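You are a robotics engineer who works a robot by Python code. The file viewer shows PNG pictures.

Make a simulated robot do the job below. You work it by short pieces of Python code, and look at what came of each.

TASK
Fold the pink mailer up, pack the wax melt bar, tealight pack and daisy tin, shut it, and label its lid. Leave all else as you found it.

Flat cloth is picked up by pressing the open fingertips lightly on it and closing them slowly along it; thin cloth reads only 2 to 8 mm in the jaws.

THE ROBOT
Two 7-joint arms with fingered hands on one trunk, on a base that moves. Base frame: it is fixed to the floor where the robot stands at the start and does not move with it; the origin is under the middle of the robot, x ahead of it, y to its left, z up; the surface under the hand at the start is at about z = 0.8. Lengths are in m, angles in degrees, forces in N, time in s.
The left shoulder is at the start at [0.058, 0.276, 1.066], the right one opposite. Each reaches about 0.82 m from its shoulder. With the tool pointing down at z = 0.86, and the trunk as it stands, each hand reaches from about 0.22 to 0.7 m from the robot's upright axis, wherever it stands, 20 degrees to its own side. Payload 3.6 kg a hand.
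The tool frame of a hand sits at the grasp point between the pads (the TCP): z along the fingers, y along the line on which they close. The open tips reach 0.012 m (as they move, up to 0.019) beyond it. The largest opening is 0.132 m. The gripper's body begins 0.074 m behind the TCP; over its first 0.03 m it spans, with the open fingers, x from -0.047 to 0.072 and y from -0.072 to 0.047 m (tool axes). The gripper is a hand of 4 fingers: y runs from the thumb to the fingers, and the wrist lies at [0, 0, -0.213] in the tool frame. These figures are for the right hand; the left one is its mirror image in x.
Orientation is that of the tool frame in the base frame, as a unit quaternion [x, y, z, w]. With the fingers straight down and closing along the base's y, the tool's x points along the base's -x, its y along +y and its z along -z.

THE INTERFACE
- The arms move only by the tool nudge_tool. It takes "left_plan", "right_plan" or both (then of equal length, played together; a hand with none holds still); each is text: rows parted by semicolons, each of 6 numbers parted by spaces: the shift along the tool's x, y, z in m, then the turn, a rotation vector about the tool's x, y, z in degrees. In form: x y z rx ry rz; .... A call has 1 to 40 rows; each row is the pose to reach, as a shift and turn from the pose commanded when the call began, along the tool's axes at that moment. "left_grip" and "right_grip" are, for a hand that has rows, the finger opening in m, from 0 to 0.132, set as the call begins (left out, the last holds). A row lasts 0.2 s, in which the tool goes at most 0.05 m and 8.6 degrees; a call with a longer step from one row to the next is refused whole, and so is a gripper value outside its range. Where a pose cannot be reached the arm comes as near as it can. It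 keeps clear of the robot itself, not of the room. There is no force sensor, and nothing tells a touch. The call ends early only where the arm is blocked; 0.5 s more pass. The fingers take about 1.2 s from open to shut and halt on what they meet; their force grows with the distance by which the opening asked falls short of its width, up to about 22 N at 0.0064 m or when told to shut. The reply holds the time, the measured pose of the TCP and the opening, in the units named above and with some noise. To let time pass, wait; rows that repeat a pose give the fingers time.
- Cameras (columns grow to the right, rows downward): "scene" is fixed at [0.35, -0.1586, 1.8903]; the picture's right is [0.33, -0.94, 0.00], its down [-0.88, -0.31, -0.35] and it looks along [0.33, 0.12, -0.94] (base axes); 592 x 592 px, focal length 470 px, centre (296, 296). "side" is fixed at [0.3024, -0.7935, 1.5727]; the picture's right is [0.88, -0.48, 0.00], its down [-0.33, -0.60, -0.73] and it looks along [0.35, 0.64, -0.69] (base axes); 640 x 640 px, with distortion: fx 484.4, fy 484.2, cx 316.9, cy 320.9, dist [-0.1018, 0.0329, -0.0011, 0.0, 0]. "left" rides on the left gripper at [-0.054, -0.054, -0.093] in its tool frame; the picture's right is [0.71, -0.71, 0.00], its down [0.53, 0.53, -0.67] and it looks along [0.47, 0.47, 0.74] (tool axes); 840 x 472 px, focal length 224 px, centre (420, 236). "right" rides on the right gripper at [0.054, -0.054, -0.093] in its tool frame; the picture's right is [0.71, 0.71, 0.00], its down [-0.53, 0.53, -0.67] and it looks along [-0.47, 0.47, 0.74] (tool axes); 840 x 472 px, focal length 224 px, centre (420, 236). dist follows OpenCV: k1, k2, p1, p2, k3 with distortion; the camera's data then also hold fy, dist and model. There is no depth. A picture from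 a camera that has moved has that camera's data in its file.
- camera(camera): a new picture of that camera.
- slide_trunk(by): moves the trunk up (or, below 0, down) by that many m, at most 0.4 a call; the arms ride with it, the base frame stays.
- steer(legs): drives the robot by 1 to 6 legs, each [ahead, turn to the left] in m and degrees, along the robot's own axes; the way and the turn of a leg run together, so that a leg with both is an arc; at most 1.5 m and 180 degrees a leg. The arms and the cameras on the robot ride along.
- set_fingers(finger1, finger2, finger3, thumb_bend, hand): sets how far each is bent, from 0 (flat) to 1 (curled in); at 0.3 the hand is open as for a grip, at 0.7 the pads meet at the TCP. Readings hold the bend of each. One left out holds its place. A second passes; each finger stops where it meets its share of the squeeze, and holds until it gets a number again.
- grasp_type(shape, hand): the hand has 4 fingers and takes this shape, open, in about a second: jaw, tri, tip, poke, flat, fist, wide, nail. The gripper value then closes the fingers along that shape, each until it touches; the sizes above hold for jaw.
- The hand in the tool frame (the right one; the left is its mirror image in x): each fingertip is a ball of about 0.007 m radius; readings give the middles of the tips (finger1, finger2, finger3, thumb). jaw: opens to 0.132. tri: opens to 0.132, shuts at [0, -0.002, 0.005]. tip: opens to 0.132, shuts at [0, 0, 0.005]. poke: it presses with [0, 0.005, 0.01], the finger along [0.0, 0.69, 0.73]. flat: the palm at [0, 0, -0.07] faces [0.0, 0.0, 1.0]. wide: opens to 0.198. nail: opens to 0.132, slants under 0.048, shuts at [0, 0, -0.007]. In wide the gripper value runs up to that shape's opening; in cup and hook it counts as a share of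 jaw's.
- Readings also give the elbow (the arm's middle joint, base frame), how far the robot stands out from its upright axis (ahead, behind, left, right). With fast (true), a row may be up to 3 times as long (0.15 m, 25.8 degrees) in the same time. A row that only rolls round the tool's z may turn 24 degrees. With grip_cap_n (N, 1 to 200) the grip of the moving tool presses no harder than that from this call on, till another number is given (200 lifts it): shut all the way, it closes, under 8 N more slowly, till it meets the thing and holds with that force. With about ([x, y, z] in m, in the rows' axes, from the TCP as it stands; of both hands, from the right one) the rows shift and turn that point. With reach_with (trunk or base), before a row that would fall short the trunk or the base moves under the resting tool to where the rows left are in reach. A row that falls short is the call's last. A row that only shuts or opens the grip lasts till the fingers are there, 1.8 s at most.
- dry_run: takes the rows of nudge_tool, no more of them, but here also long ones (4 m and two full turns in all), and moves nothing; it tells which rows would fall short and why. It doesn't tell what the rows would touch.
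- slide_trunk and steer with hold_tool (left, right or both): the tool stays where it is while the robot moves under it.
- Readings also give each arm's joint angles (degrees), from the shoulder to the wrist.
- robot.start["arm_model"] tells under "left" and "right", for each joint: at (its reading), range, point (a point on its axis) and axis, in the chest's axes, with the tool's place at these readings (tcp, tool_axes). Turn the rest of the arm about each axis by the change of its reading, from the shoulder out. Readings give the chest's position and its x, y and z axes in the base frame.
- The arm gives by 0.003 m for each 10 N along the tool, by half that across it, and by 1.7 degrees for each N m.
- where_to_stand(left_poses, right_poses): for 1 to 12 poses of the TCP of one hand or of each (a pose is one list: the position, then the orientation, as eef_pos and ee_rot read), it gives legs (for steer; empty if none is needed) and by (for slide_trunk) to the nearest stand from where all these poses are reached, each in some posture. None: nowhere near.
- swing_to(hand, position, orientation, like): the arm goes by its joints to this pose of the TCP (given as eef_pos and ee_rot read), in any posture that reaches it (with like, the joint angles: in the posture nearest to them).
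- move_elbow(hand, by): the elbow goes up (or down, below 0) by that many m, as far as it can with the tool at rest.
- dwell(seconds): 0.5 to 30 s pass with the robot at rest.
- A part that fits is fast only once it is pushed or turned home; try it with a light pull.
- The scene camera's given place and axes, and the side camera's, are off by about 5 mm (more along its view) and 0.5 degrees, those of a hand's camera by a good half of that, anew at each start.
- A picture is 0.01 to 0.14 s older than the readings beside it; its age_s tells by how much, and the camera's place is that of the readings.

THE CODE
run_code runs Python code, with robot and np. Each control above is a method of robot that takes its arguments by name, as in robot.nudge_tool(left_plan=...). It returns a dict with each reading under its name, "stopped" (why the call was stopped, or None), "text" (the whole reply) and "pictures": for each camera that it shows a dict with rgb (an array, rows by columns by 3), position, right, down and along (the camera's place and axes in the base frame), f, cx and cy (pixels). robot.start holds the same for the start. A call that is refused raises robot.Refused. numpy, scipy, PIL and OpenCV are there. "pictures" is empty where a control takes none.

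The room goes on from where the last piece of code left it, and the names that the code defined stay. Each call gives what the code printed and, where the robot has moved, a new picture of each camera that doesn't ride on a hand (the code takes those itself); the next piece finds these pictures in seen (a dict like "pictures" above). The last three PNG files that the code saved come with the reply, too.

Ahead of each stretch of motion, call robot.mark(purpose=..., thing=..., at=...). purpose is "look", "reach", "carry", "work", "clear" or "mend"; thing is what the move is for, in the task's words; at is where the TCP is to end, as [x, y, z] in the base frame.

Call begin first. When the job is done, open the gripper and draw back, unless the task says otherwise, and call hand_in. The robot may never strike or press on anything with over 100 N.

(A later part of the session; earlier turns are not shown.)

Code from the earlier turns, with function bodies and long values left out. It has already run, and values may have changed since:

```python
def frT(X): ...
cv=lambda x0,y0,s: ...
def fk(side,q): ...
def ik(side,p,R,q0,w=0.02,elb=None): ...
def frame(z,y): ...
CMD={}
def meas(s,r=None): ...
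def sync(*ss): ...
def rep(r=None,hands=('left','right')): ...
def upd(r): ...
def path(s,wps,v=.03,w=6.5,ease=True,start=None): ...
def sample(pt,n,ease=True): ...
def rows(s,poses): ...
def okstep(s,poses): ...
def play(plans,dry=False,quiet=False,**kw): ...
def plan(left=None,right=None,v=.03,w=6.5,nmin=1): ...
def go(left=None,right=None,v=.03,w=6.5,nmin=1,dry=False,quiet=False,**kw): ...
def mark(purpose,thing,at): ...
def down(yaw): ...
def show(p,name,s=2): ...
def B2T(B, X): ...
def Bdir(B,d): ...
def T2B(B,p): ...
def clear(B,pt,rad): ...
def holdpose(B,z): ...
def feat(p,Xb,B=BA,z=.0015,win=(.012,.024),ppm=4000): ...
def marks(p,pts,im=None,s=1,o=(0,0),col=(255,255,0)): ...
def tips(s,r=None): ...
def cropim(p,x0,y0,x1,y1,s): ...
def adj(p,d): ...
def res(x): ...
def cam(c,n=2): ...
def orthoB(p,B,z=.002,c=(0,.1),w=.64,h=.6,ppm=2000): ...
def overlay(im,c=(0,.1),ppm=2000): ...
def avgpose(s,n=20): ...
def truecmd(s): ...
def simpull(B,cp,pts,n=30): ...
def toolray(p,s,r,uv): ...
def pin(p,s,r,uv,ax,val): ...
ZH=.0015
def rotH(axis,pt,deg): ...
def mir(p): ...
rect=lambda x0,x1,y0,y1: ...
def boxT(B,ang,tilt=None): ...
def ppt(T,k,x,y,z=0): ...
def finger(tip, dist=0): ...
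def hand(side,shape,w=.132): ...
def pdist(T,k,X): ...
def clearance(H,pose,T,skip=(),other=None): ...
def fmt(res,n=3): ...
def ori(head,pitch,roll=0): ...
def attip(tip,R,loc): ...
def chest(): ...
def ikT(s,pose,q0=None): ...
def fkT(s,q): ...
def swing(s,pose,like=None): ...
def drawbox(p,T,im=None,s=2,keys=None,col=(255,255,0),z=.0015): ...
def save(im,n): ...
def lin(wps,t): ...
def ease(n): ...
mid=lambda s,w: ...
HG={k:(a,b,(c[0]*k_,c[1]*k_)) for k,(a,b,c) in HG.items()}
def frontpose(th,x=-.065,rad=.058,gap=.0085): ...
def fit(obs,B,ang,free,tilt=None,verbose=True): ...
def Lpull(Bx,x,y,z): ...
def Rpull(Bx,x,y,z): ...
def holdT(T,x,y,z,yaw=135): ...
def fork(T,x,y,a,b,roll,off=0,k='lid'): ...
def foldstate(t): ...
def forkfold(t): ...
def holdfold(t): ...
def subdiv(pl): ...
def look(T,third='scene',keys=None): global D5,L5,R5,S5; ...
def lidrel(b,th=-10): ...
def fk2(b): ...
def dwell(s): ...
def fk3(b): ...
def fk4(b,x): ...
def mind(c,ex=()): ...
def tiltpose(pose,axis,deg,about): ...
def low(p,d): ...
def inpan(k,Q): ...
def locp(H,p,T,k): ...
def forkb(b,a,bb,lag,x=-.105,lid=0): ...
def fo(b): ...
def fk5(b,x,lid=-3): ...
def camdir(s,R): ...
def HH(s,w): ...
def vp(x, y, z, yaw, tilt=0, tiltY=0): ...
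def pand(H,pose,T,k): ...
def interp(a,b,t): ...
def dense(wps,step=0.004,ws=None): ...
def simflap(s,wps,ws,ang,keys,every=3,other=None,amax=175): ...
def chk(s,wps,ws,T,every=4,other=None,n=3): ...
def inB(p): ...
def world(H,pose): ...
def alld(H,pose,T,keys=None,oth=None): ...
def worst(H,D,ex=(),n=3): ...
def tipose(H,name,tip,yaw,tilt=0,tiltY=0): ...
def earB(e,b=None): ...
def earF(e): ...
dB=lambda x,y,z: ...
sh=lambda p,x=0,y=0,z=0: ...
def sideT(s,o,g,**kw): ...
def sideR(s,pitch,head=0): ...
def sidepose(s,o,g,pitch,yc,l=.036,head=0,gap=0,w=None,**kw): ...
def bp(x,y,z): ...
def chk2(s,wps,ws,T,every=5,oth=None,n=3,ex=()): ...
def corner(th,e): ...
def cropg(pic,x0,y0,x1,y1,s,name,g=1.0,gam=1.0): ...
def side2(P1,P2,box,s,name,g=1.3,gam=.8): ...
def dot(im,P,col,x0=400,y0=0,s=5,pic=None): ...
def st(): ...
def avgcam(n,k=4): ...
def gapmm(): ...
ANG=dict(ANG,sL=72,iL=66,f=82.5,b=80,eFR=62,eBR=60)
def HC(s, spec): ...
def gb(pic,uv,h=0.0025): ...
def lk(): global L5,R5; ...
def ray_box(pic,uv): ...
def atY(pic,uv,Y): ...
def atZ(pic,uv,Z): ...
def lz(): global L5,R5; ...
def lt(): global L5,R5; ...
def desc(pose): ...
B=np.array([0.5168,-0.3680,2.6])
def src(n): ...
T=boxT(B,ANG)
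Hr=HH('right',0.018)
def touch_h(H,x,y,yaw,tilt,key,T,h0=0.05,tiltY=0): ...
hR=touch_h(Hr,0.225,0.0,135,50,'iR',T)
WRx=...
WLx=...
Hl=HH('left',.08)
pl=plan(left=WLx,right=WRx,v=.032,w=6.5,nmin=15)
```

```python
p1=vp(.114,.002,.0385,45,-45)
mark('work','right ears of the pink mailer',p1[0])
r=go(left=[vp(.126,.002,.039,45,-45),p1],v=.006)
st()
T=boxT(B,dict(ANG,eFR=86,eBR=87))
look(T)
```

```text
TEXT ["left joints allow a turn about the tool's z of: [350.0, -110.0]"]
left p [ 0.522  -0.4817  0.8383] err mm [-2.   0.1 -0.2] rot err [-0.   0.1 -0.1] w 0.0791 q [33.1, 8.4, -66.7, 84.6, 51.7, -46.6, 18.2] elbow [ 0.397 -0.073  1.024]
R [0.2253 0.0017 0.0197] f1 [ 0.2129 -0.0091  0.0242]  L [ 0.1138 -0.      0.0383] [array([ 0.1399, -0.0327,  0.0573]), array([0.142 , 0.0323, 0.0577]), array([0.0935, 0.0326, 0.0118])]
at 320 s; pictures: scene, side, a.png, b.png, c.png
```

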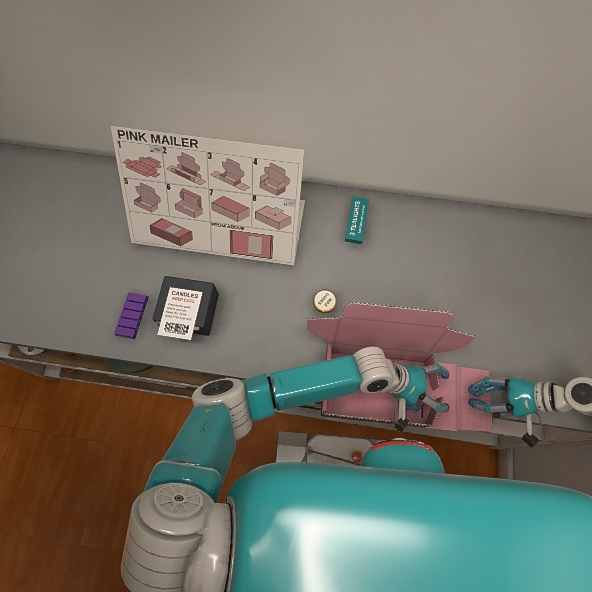

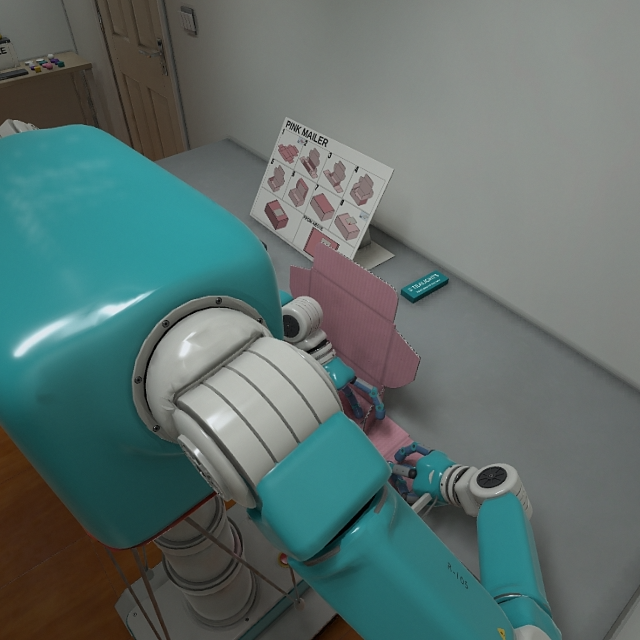

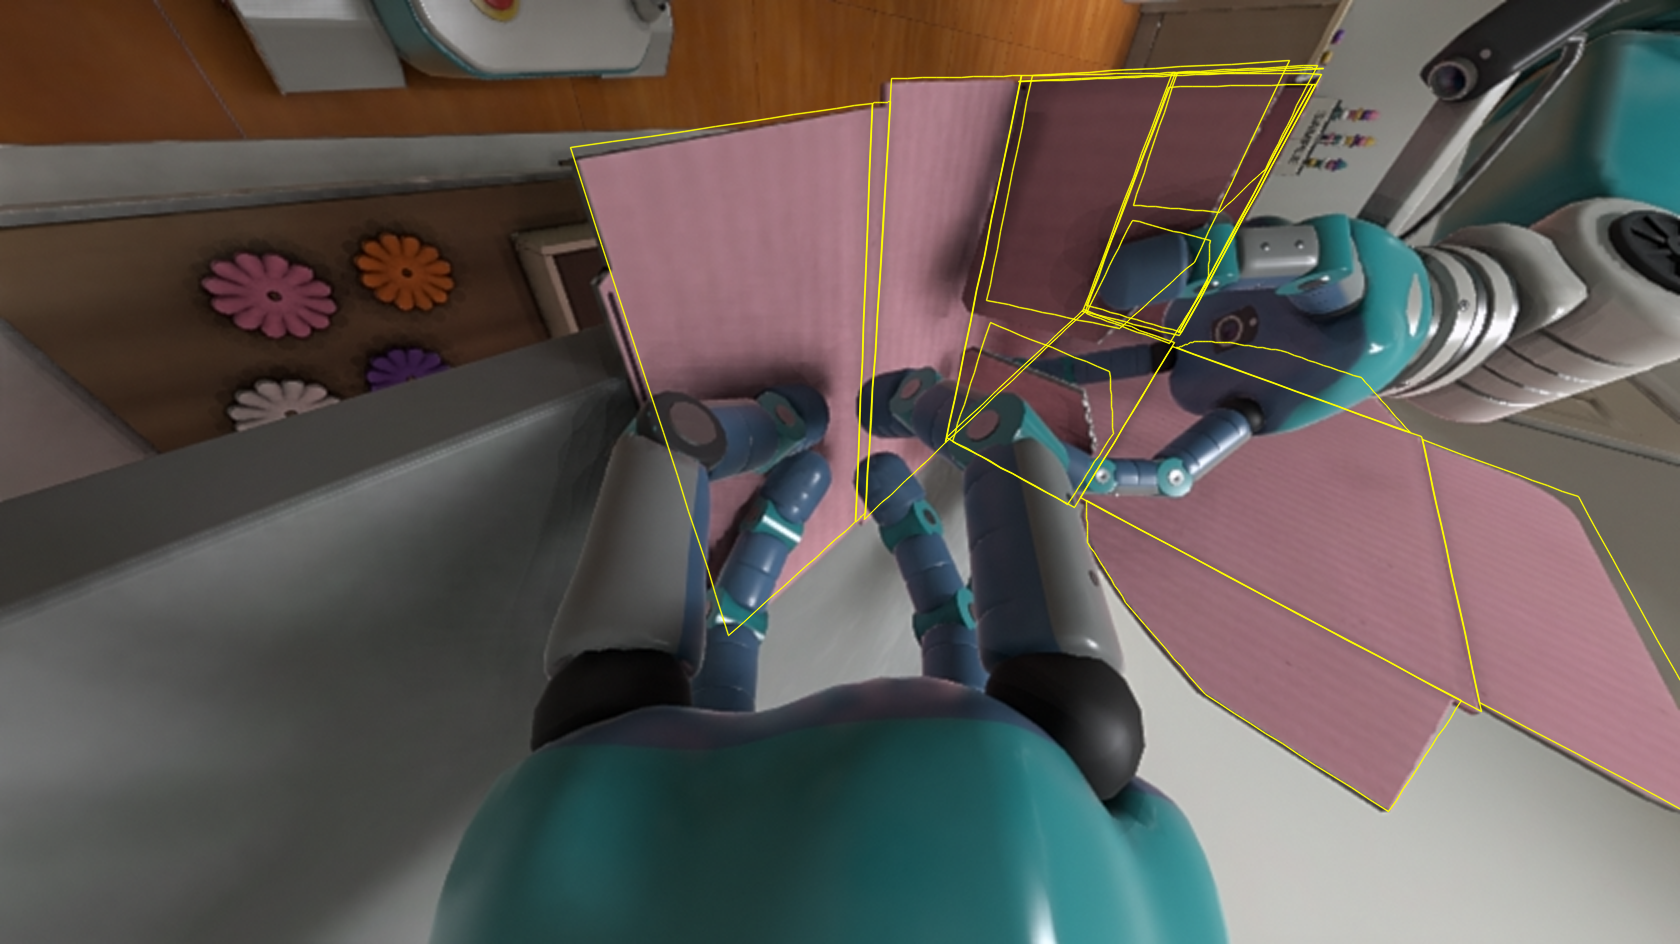

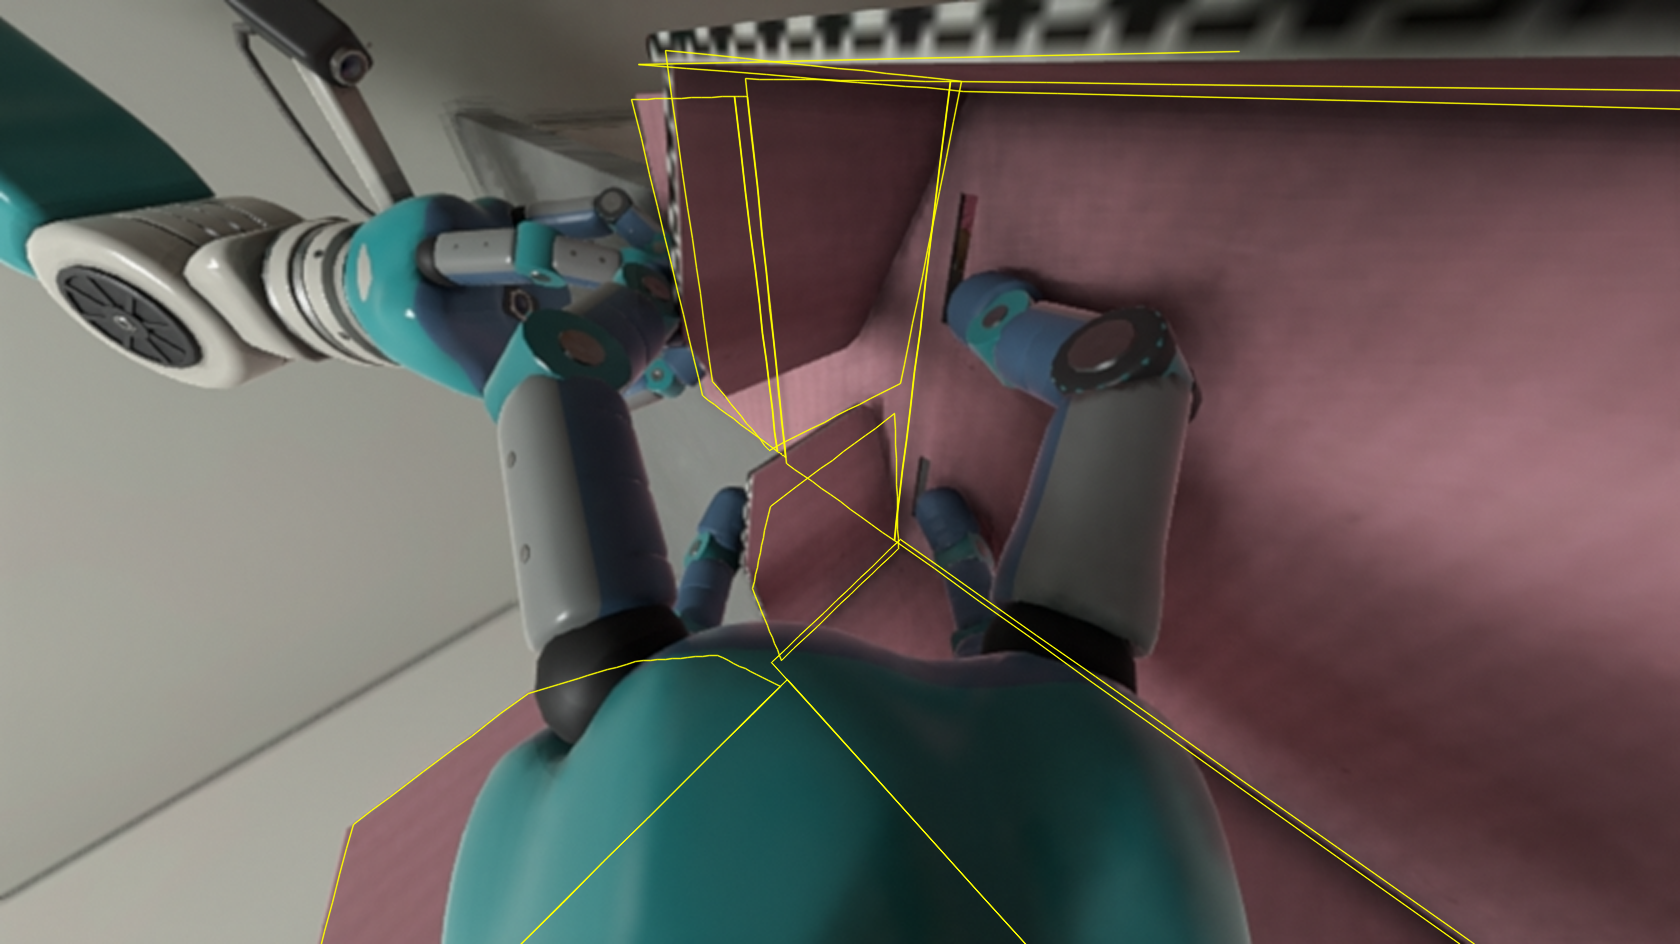

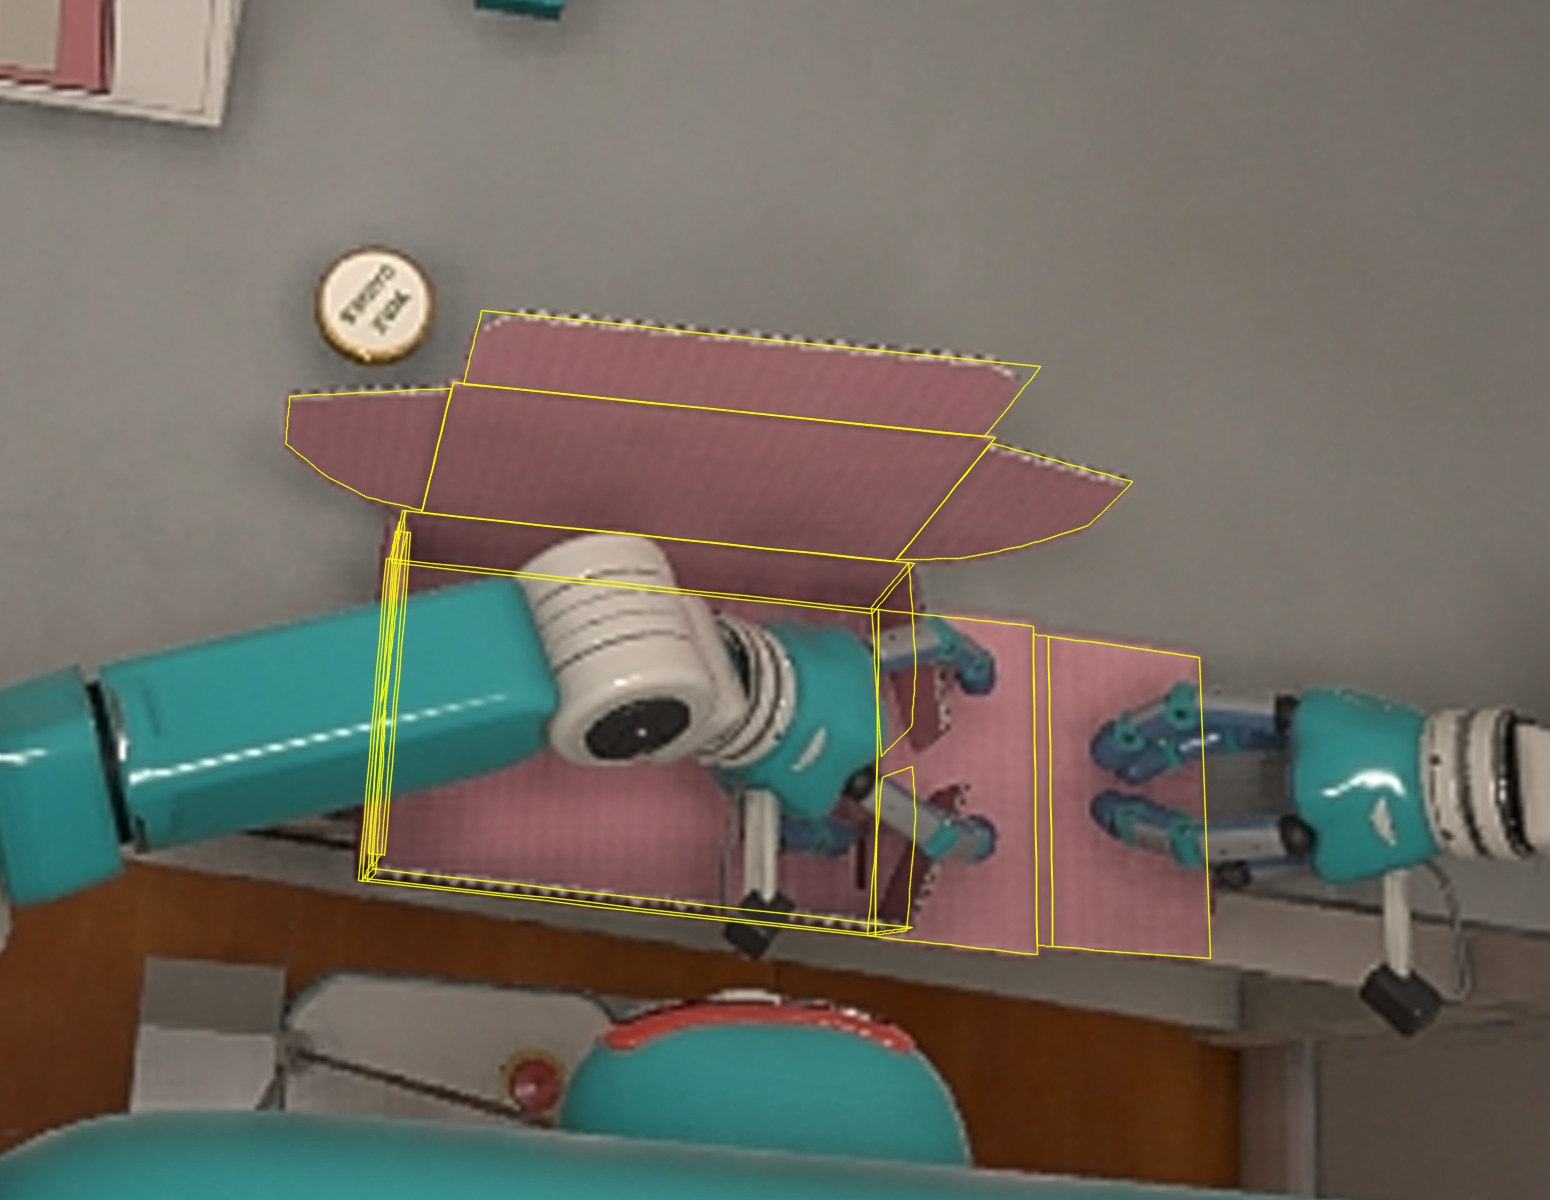

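```python
p1=vp(.1005,.003,.0385,45,-45)
r=go(left=[p1],v=.006)
st()
look(T)
```

```text
TEXT ["left joints allow a turn about the tool's z of: [360.0, -120.0]"]
left p [ 0.5235 -0.4695  0.839 ] err mm [-0.8 -1.2  0.5] rot err [ 0.1  0.2 -0.1] w 0.0807 q [32.9, 10.5, -66.4, 86.2, 52.8, -46.8, 17.4] elbow [ 0.395 -0.061  1.026]
R [0.2241 0.0013 0.0212] f1 [ 0.2117 -0.0094  0.0257]  L [0.1017 0.0021 0.039 ] [array([ 0.1291, -0.0309,  0.0589]), array([0.1297, 0.0359, 0.0573]), array([0.0813, 0.0346, 0.0124])]
at 322 s; pictures: scene, side, a.png, b.png, c.png
```

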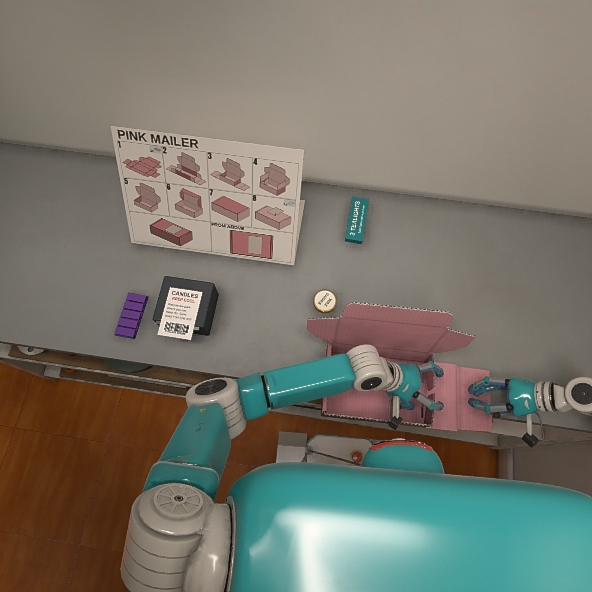

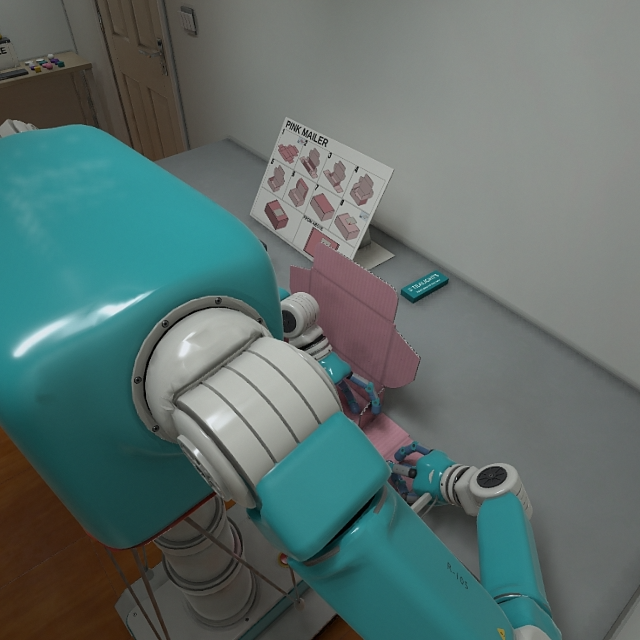

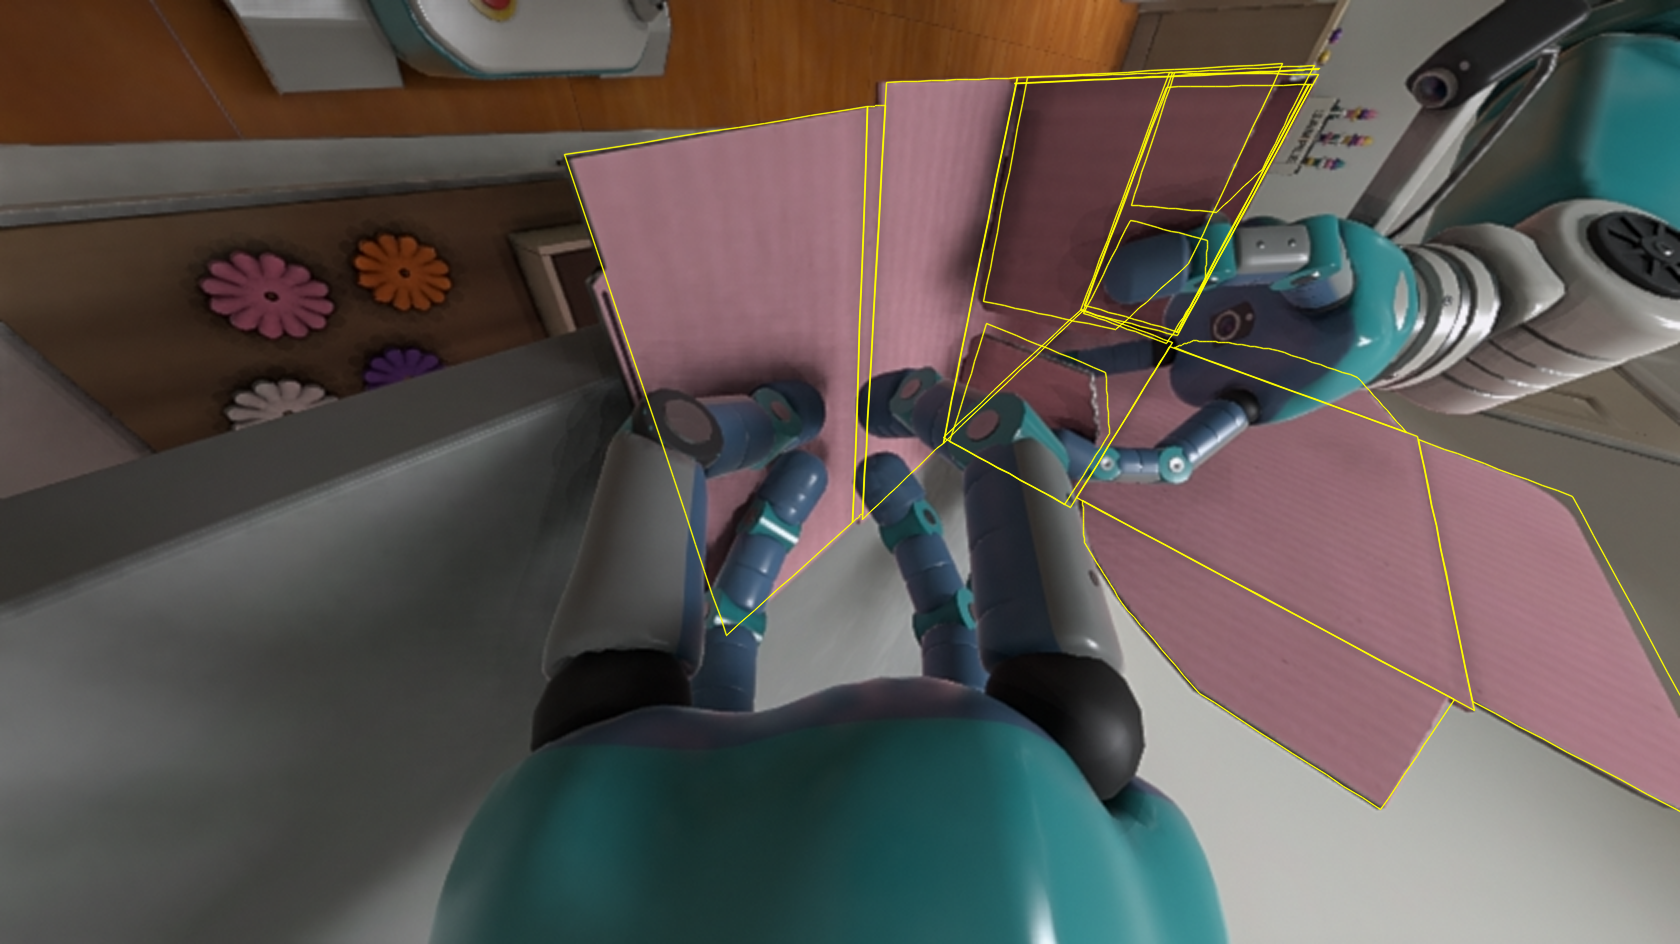

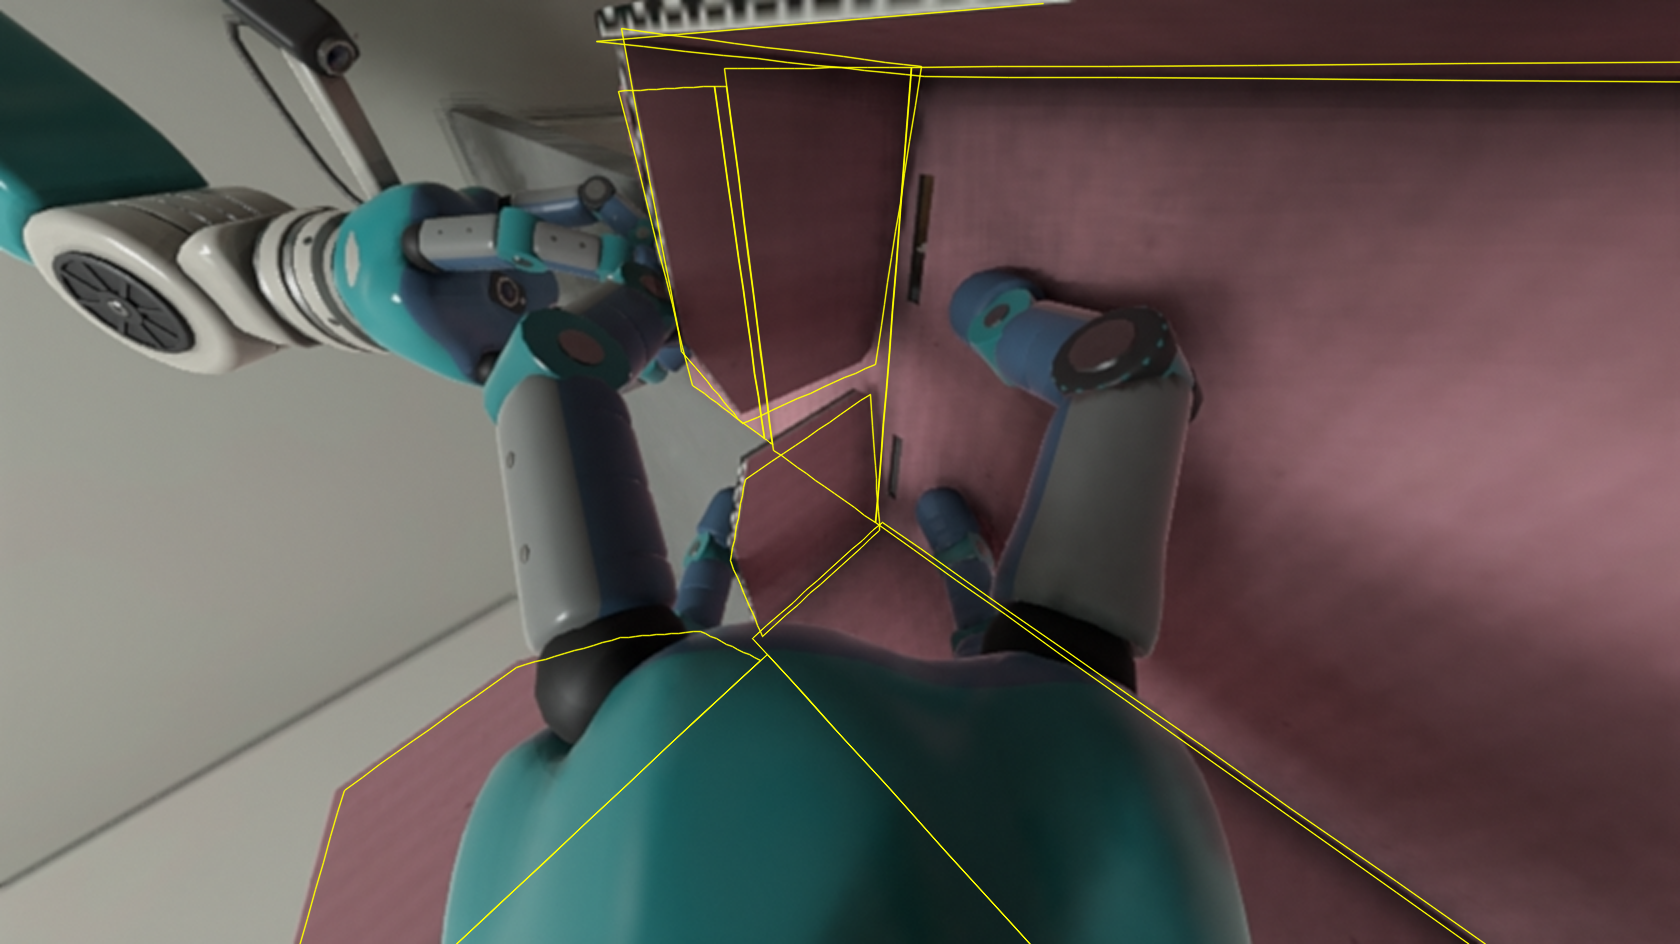

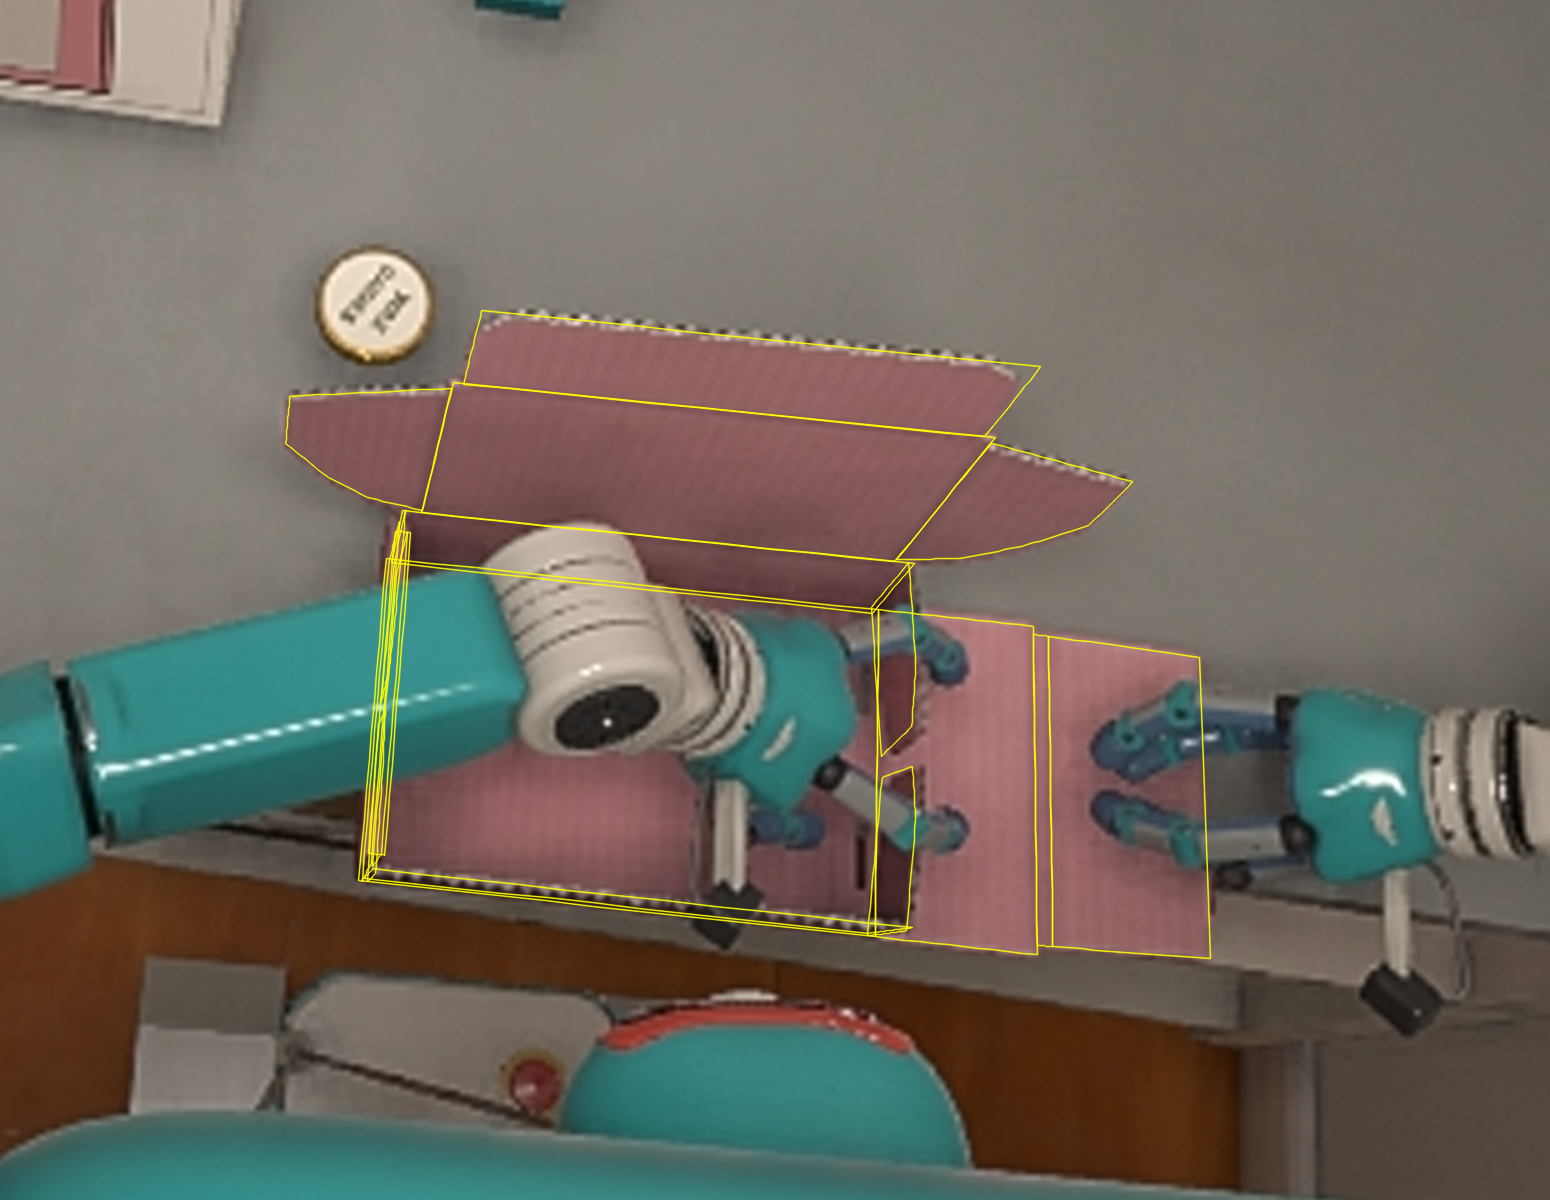

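```python
ANG.update(eFR=88,eBR=87)
T=boxT(B,ANG)
H7=HH('right',.07)
Lhook=vp(.0965,.003,.0325,45,-45)
Hl=HH('left',.08)
for head in (-10,-18,-25):
  for pitch in (7,15):
    p,Ts,tn=sidepose('right',0,0,pitch,-.082,l=.045,head=head,w=.07,gap=.004)
    W=world(H7,p); i=list(H7[0]).index('f2tip')
    q,e,el=ikT('right',p)
    print(head,pitch,tn,inB(p[0]).round(3),'f2',inB(W[i]).round(3),worst(H7,alld(H7,p,Ts),n=3),np.round(q),round(e,3),el.round(2),'umax',W[W[:,2]<0.8][:,0].max().round(3))
```

```text
-10 7 ['f1tip', 'f2tip'] [ 0.247 -0.083 -0.044] f2 [ 0.243 -0.053 -0.015] [(2, 'f2m', 'iR'), (5, 'f2p', 'table'), (44, 'f2tip', 'sR')] [ -8.  32. -23.  56. 131. -80. -92.] 0.024 [ 0.24 -0.81  1.01] umax 0.48
-10 15 ['f1tip', 'f2tip'] [ 0.251 -0.084 -0.045] f2 [ 0.243 -0.053 -0.018] [(1, 'f2m', 'iR'), (6, 'f2p', 'table'), (45, 'f2tip', 'sR')] [-11.  37. -24.  67. 127. -70. -86.] 0.017 [ 0.22 -0.83  1.02] umax 0.479
-18 7 ['f1tip', 'f2tip'] [ 0.246 -0.085 -0.043] f2 [ 0.247 -0.054 -0.014] [(3, 'f2m', 'iR'), (12, 'f2p', 'table'), (48, 'f1tip', 'sR')] [-14.  31. -19.  61. 132. -75. -92.] 0.021 [ 0.21 -0.8   1.01] umax 0.474
-18 15 ['f1tip', 'f2tip'] [ 0.25  -0.086 -0.043] f2 [ 0.247 -0.054 -0.016] [(1, 'f2m', 'iR'), (12, 'f2p', 'table'), (48, 'f1tip', 'sR')] [-17.  35. -20.  72. 128. -65. -85.] 0.016 [ 0.19 -0.82  1.02] umax 0.474
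-25 7 ['f1tip', 'f2tip'] [ 0.246 -0.086 -0.043] f2 [ 0.251 -0.055 -0.014] [(4, 'f2m', 'iR'), (14, 'f2tip', 'table'), (45, 'f1tip', 'sR')] [-18.  28. -15.  65. 133. -71. -92.] 0.019 [ 0.18 -0.79  1.01] umax 0.473
-25 15 ['f1tip', 'f2tip'] [ 0.25  -0.087 -0.043] f2 [ 0.251 -0.055 -0.016] [(3, 'f2m', 'iR'), (14, 'f2tip', 'table'), (45, 'f1tip', 'sR')] [-22.  32. -17.  75. 128. -60. -85.] 0.015 [ 0.16 -0.81  1.02] umax 0.473
at 322 s; pictures: none, as the robot has not moved
```

```python
def HW(s,w,da=None):
    r=w/2+.007
    if da is None: da=np.interp(r,[.014,.03,.047,.073],[-45,-40,-30,-10])
    return HC(s,{k:(r,.005,da) for k in('f1','f2','f3','th')})
H45=HW('right',.045)
for n,p,r_ in zip(*H45):
    if n.startswith('f1'): print(n,p.round(3),r_)
print([ (n,p.round(3).tolist(),r_) for n,p,r_ in zip(*H45) if n[:2] not in('f1','f2','f3','th')][:40])
# left hook with the better finger model
HL8=HW('left',.08)
for X in (.114,.108,.1017,.0965):
    p=vp(X,.002,.0385,45,-45)
    out=[]
    for k in('eFR','eBR'):
        a=60
        while pand(HL8,p,boxT(B,dict(ANG,**{k:a})),k)[0]<0 or a<60: a+=1
        a=120
        while a>60 and pand(HL8,p,boxT(B,dict(ANG,**{k:a-1})),k)[0]>0: a-=1
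        out.append(a)
    print(X,out)
```

```text
f1p [ 0.039  0.    -0.077] 0.008
f1p [ 0.041  0.    -0.071] 0.008
f1p [ 0.043  0.    -0.065] 0.008
f1p [ 0.045  0.    -0.059] 0.008
f1p [ 0.047  0.    -0.053] 0.008
f1p [ 0.049  0.    -0.047] 0.008
f1p [ 0.051  0.    -0.04 ] 0.008
f1p [ 0.052  0.    -0.034] 0.008
f1m [ 0.05   0.    -0.029] 0.008
f1m [ 0.048  0.    -0.024] 0.008
f1m [ 0.045  0.    -0.019] 0.008
f1m [ 0.043  0.    -0.013] 0.008
f1m [ 0.04   0.    -0.008] 0.008
f1d [ 0.038  0.    -0.005] 0.007
f1d [ 0.035  0.    -0.001] 0.007
f1d [0.032 0.    0.002] 0.007
f1tip [0.03  0.    0.005] 0.007
[(np.str_('palm'), [0.025, 0.0, -0.098], np.float64(0.024)), (np.str_('palm'), [0.018, 0.018, -0.098], np.float64(0.024)), (np.str_('palm'), [0.0, 0.025, -0.098], np.float64(0.024)), (np.str_('palm'), [-0.018, 0.018, -0.098], np.float64(0.024)), (np.str_('palm'), [-0.025, 0.0, -0.098], np.float64(0.024)), (np.str_('palm'), [-0.018, -0.018, -0.098], np.float64(0.024)), (np.str_('palm'), [-0.0, -0.025, -0.098], np.float64(0.024)), (np.str_('palm'), [0.018, -0.018, -0.098], np.float64(0.024)), (np.str_('neck'), [0.0, 0.0, -0.12], np.float64(0.037)), (np.str_('neck'), [0.0, 0.0, -0.14], np.float64(0.037)), (np.str_('neck'), [0.0, 0.0, -0.16], np.float64(0.037)), (np.str_('wrist'), [0.0, 0.0, -0.185], np.float64(0.045)), (np.str_('wrist'), [0.0, 0.0, -0.213], np.float64(0.06)), (np.str_('cam'), [0.06, -0.06, -0.102], np.float64(0.018)), (np.str_('cam'), [0.045, -0.045, -0.112], np.float64(0.01)), (np.str_('cam'), [0.033, -0.033, -0.118], np.float64(0.01))]
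0.114 [120, 120]
0.108 [120, 120]
0.1017 [120, 120]
0.0965 [97, 99]
at 322 s; pictures: none, as the robot has not moved
```

```python
from scipy.optimize import minimize
Bi=lambda: np.linalg.inv(boxT(B,{})['base'])
def flapT(o,s_,i_):
    M=boxT(B,{})['base']; T_={'base':M}
    for k,a in (('oR',o),('sR',s_),('iR',i_)):
        par,ax,pt=HG[k]; T_[k]=T_[par]@rotH(ax,pt+(ZH,),a)
    return T_
def simR(H,wps,x0=(0,0,0),every=4,oth=None,omax=90,step=.003,pr=True):
    x=np.array(x0,float); out=[]
    for n,(t,p,w) in enumerate(dense(wps,step,None)):
        W=world(H,p); m=np.array([nm[:2] in('f1','f2','f3','th') for nm in H[0]])
        def con(x):
            T_=flapT(*x); return np.concatenate([(pdist(T_,k,W[m])-H[2][m]) for k in('oR','sR','iR')])*1e3
        res=minimize(lambda x:(x[0]**2+.94*x[1]**2+.94*x[2]**2)/1e3,x,constraints=[{'type':'ineq','fun':con}],bounds=[(max(0,x[0]-6),min(omax,x[0]+8)),(max(0,x[1]-6),x[1]+10),(max(0,x[2]-6),x[2]+10)],method='SLSQP',options={'maxiter':30,'ftol':1e-5})
        x=res.x; out.append((t,x.copy()))
        if pr and (n%every==0 or abs(t-round(t))<1e-9):
            T_=boxT(B,dict(ANG,oR=x[0],sR=x[1],iR=x[2])); D=alld(H,p,T_,oth=oth); cs=[]
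            for k in('oR','sR','iR'):
                for f in('f1','f2','f3','th'):
                    mm=np.char.startswith(H[0],f); j=np.where(mm)[0][np.argmin(D[k][mm])]
                    if D[k][j]<.0012:
                        q=np.linalg.inv(T_[k])@np.r_[W[j],1]; cs.append('%s@%s(%.0f,%.0f)'%(H[0][j],k,(q[0]-(.193245 if k!='oR' else .115))*1e3,q[1]*1e3))
            rest={k:v for k,v in D.items() if k not in('oR','sR','iR')}
            ex=''
            if oth is not None: ex=' L:%s'%(worst(oth[0],alld(oth[0],oth[1],T_,keys=['oR','sR','iR']),n=2)[:1] if False else sorted((round(d.min()*1e3),k) for k,d in alld(oth[0],oth[1],T_,keys=['oR','sR','iR']).items() if k!='table')[0],)
            print('%.2f'%t,inB(p[0]).round(3),x.round(0),' '.join(cs),'|',worst(H,rest,n=2),ex)
    return out
def rp(x,y,z,pitch,head=0): return (bp(x,y,z),sideR('right',pitch,head))
PA=[rp(.248,-.074,-.036,8,-22),rp(.246,-.074,-.010,9,-22),rp(.238,-.072,.025,12,-20),rp(.220,-.066,.056,16,-12),rp(.200,-.040,.080,20,-3),rp(.172,-.008,.094,24,0),rp(.150,.004,.100,26,0)]
o=simR(H45,PA,oth=(HL8,vp(.0965,.002,.0365,45,-45)))
q=None
for p in PA:
    q,e,el=ikT('right',p,q); print(np.round(q),round(e,4),el.round(2))
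```

```text
0.11 [ 0.248 -0.074 -0.033] [1. 1. 1.] f2m@iR(74,-49) | [(7, 'f2m', 'table'), (111, 'f1tip', 'base')]  L:(31, 'oR')
0.56 [ 0.247 -0.074 -0.022] [4. 2. 2.] f2m@iR(73,-49) | [(9, 'f2m', 'table'), (109, 'f1tip', 'base')]  L:(31, 'oR')
1.00 [ 0.246 -0.074 -0.01 ] [7. 4. 4.] f2m@iR(73,-49) | [(10, 'f3m', 'table'), (109, 'f1tip', 'base')]  L:(31, 'oR')
1.33 [ 0.243 -0.073  0.002] [11.  6.  5.] f2m@iR(71,-48) | [(9, 'f3m', 'table'), (107, 'f1tip', 'base')]  L:(31, 'oR')
1.67 [ 0.241 -0.073  0.013] [14.  7.  7.] f2m@iR(65,-47) | [(8, 'f3m', 'table'), (105, 'f1tip', 'eFR')]  L:(31, 'oR')
2.00 [ 0.238 -0.072  0.025] [17.  9.  8.] f2m@iR(66,-46) | [(8, 'f3m', 'table'), (101, 'f1tip', 'other')]  L:(31, 'oR')
2.31 [ 0.232 -0.07   0.035] [20. 11. 10.] f2m@iR(64,-43) | [(6, 'f3p', 'table'), (93, 'f2tip', 'other')]  L:(31, 'oR')
2.62 [ 0.227 -0.068  0.044] [24. 12. 11.] f2tip@iR(46,-46) | [(11, 'f3p', 'table'), (86, 'f2tip', 'other')]  L:(31, 'oR')
2.92 [ 0.221 -0.066  0.054] [28. 14. 13.] f2tip@iR(45,-44) | [(20, 'f3p', 'table'), (80, 'f2tip', 'other')]  L:(31, 'oR')
3.00 [ 0.22  -0.066  0.056] [29. 15. 13.] f2tip@iR(45,-43) | [(22, 'f3p', 'table'), (79, 'f2tip', 'other')]  L:(31, 'oR')
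3.21 [ 0.216 -0.06   0.061] [32. 16. 14.] f2tip@iR(45,-38) | [(28, 'f3p', 'table'), (75, 'f2tip', 'other')]  L:(31, 'oR')
3.50 [ 0.21  -0.053  0.068] [38. 18. 15.] f1tip@iR(40,-72) | [(35, 'f3m', 'table'), (70, 'f2tip', 'other')]  L:(30, 'oR')
3.79 [ 0.204 -0.046  0.075] [41. 19. 16.] f1tip@iR(42,-65) | [(42, 'f3m', 'table'), (66, 'f2tip', 'other')]  L:(28, 'oR')
4.00 [ 0.2  -0.04  0.08] [42. 21. 18.] f1tip@iR(45,-60) | [(48, 'f3m', 'table'), (63, 'f1tip', 'other')]  L:(27, 'oR')
4.07 [ 0.198 -0.038  0.081] [42. 21. 19.] f1tip@iR(45,-58) | [(49, 'f3m', 'table'), (61, 'f1tip', 'other')]  L:(26, 'oR')
4.33 [ 0.191 -0.029  0.085] [45. 23. 20.] f1tip@iR(44,-50) | [(53, 'f3m', 'table'), (54, 'f1tip', 'other')]  L:(24, 'oR')
4.60 [ 0.183 -0.021  0.088] [47. 26. 23.] f1tip@iR(45,-41) f2tip@iR(45,0) | [(48, 'f1tip', 'other'), (57, 'f3m', 'table')]  L:(23, 'oR')
4.87 [ 0.176 -0.012  0.092] [49. 27. 24.] f1tip@iR(46,-33) f2tip@iR(46,9) | [(44, 'thtip', 'other'), (54, 'f1tip', 'eFR')]  L:(21, 'oR')
5.00 [ 0.172 -0.008  0.094] [49. 30. 26.] f1tip@iR(48,-29) f2tip@iR(48,13) | [(41, 'thtip', 'other'), (52, 'f1tip', 'eFR')]  L:(21, 'oR')
5.22 [ 0.167 -0.005  0.095] [51. 31. 27.] f1tip@iR(49,-26) f2tip@iR(49,16) | [(37, 'thtip', 'other'), (48, 'f2p', 'wR')]  L:(20, 'oR')
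5.67 [ 0.157 -0.     0.098] [54. 33. 28.] f1tip@iR(50,-21) f2tip@iR(50,21) f3tip@iR(8,21) thtip@iR(8,-21) | [(31, 'thtip', 'other'), (39, 'f3tip', 'eBR')]  L:(17, 'oR')
6.00 [0.15  0.004 0.1  ] [61. 31. 24.] f1tip@iR(47,-17) f2tip@iR(47,25) f3tip@iR(5,25) thtip@iR(5,-17) | [(26, 'f3tip', 'other'), (32, 'f3tip', 'eBR')]  L:(10, 'oR')
[-16.  30. -17.  66. 132. -70. -89.] 0.0181 [ 0.19 -0.8   1.01]
[-20.  33. -16.  76. 131. -66. -84.] 0.0038 [ 0.18 -0.82  1.02]
[-23.  39. -17.  89. 128. -59. -76.] 0.0049 [ 0.16 -0.84  1.04]
[-19.  45. -20.  99. 123. -56. -65.] 0.0042 [ 0.19 -0.86  1.06]
[-10.  49. -25. 102. 118. -58. -55.] 0.0034 [ 0.24 -0.88  1.07]
[ -1.  49. -29. 104. 111. -57. -44.] 0.0036 [ 0.29 -0.87  1.06]
[  3.  48. -32. 105. 106. -54. -38.] 0.0027 [ 0.3  -0.87  1.06]
at 322 s; pictures: none, as the robot has not moved
```

```python
import linecache
ks=[k for k in linecache.cache if not k.startswith('/')]
print(len(ks),ks[:3],ks[-3:])
import re
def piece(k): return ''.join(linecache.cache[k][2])
hits=[k for k in ks if 'sidepose(' in piece(k) and ('go(' in piece(k) or 'play(' in piece(k))]
print(hits)
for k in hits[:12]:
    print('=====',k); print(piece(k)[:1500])
```

```text
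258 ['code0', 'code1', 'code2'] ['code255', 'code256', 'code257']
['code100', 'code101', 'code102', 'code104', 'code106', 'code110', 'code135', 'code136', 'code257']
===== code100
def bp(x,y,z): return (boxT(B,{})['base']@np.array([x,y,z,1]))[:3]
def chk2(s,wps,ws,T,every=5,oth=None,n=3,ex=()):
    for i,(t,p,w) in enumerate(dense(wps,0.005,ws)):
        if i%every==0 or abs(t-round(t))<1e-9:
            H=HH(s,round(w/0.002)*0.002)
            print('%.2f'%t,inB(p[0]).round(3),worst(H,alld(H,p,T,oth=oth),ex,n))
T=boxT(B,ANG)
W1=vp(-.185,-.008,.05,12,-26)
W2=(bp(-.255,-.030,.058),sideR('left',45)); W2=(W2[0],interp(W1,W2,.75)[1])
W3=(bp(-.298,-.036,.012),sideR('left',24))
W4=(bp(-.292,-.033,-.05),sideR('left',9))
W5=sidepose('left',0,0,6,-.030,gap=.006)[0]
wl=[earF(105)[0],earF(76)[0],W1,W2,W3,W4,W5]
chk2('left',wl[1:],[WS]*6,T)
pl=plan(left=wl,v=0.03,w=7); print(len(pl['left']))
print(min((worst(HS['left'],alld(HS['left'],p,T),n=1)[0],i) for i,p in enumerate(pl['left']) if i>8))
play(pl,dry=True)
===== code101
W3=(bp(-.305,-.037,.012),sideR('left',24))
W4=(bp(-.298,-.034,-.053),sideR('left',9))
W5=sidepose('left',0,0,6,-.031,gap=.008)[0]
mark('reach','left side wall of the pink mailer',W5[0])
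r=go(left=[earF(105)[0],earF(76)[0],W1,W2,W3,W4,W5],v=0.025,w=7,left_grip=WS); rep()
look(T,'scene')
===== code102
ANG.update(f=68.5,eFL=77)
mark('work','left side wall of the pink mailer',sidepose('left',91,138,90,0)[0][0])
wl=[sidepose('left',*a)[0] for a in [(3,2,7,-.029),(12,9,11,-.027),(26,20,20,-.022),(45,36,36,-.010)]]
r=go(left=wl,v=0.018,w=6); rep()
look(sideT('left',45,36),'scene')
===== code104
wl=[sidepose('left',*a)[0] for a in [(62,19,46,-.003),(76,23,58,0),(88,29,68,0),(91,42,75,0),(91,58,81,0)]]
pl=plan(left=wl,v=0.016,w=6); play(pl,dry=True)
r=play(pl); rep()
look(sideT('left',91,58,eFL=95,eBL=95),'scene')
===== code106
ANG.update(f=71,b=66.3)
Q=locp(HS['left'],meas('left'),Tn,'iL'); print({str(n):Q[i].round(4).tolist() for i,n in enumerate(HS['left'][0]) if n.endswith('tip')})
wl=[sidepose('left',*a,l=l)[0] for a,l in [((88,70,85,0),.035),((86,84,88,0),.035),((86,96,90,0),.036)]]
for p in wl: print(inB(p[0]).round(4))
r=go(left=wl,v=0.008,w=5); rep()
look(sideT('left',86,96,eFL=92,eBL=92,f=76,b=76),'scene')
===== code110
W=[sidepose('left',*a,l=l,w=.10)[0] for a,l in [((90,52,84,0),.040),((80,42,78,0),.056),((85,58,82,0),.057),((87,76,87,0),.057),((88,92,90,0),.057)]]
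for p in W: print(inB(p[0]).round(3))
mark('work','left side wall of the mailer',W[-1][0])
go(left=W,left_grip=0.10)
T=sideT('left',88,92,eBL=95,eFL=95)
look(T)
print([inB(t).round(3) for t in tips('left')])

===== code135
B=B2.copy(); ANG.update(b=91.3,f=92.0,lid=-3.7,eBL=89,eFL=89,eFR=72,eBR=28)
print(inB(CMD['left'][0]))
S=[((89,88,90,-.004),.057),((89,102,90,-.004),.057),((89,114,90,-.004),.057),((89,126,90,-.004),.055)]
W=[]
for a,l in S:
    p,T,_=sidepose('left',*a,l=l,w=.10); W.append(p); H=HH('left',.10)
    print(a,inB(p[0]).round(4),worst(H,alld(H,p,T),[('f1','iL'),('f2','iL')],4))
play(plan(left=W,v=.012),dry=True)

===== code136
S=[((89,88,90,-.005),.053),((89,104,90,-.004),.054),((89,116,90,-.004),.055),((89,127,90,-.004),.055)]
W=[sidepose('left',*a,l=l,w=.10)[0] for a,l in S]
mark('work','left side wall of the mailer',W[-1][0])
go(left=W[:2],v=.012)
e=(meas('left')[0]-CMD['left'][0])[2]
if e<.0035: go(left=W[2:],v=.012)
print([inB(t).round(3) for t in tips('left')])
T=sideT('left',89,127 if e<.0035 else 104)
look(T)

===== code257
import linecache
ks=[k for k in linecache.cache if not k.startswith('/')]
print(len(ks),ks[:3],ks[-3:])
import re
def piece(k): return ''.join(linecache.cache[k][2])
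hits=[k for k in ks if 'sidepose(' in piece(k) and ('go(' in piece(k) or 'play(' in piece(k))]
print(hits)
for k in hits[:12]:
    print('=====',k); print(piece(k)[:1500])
at 322 s; pictures: none, as the robot has not moved
```

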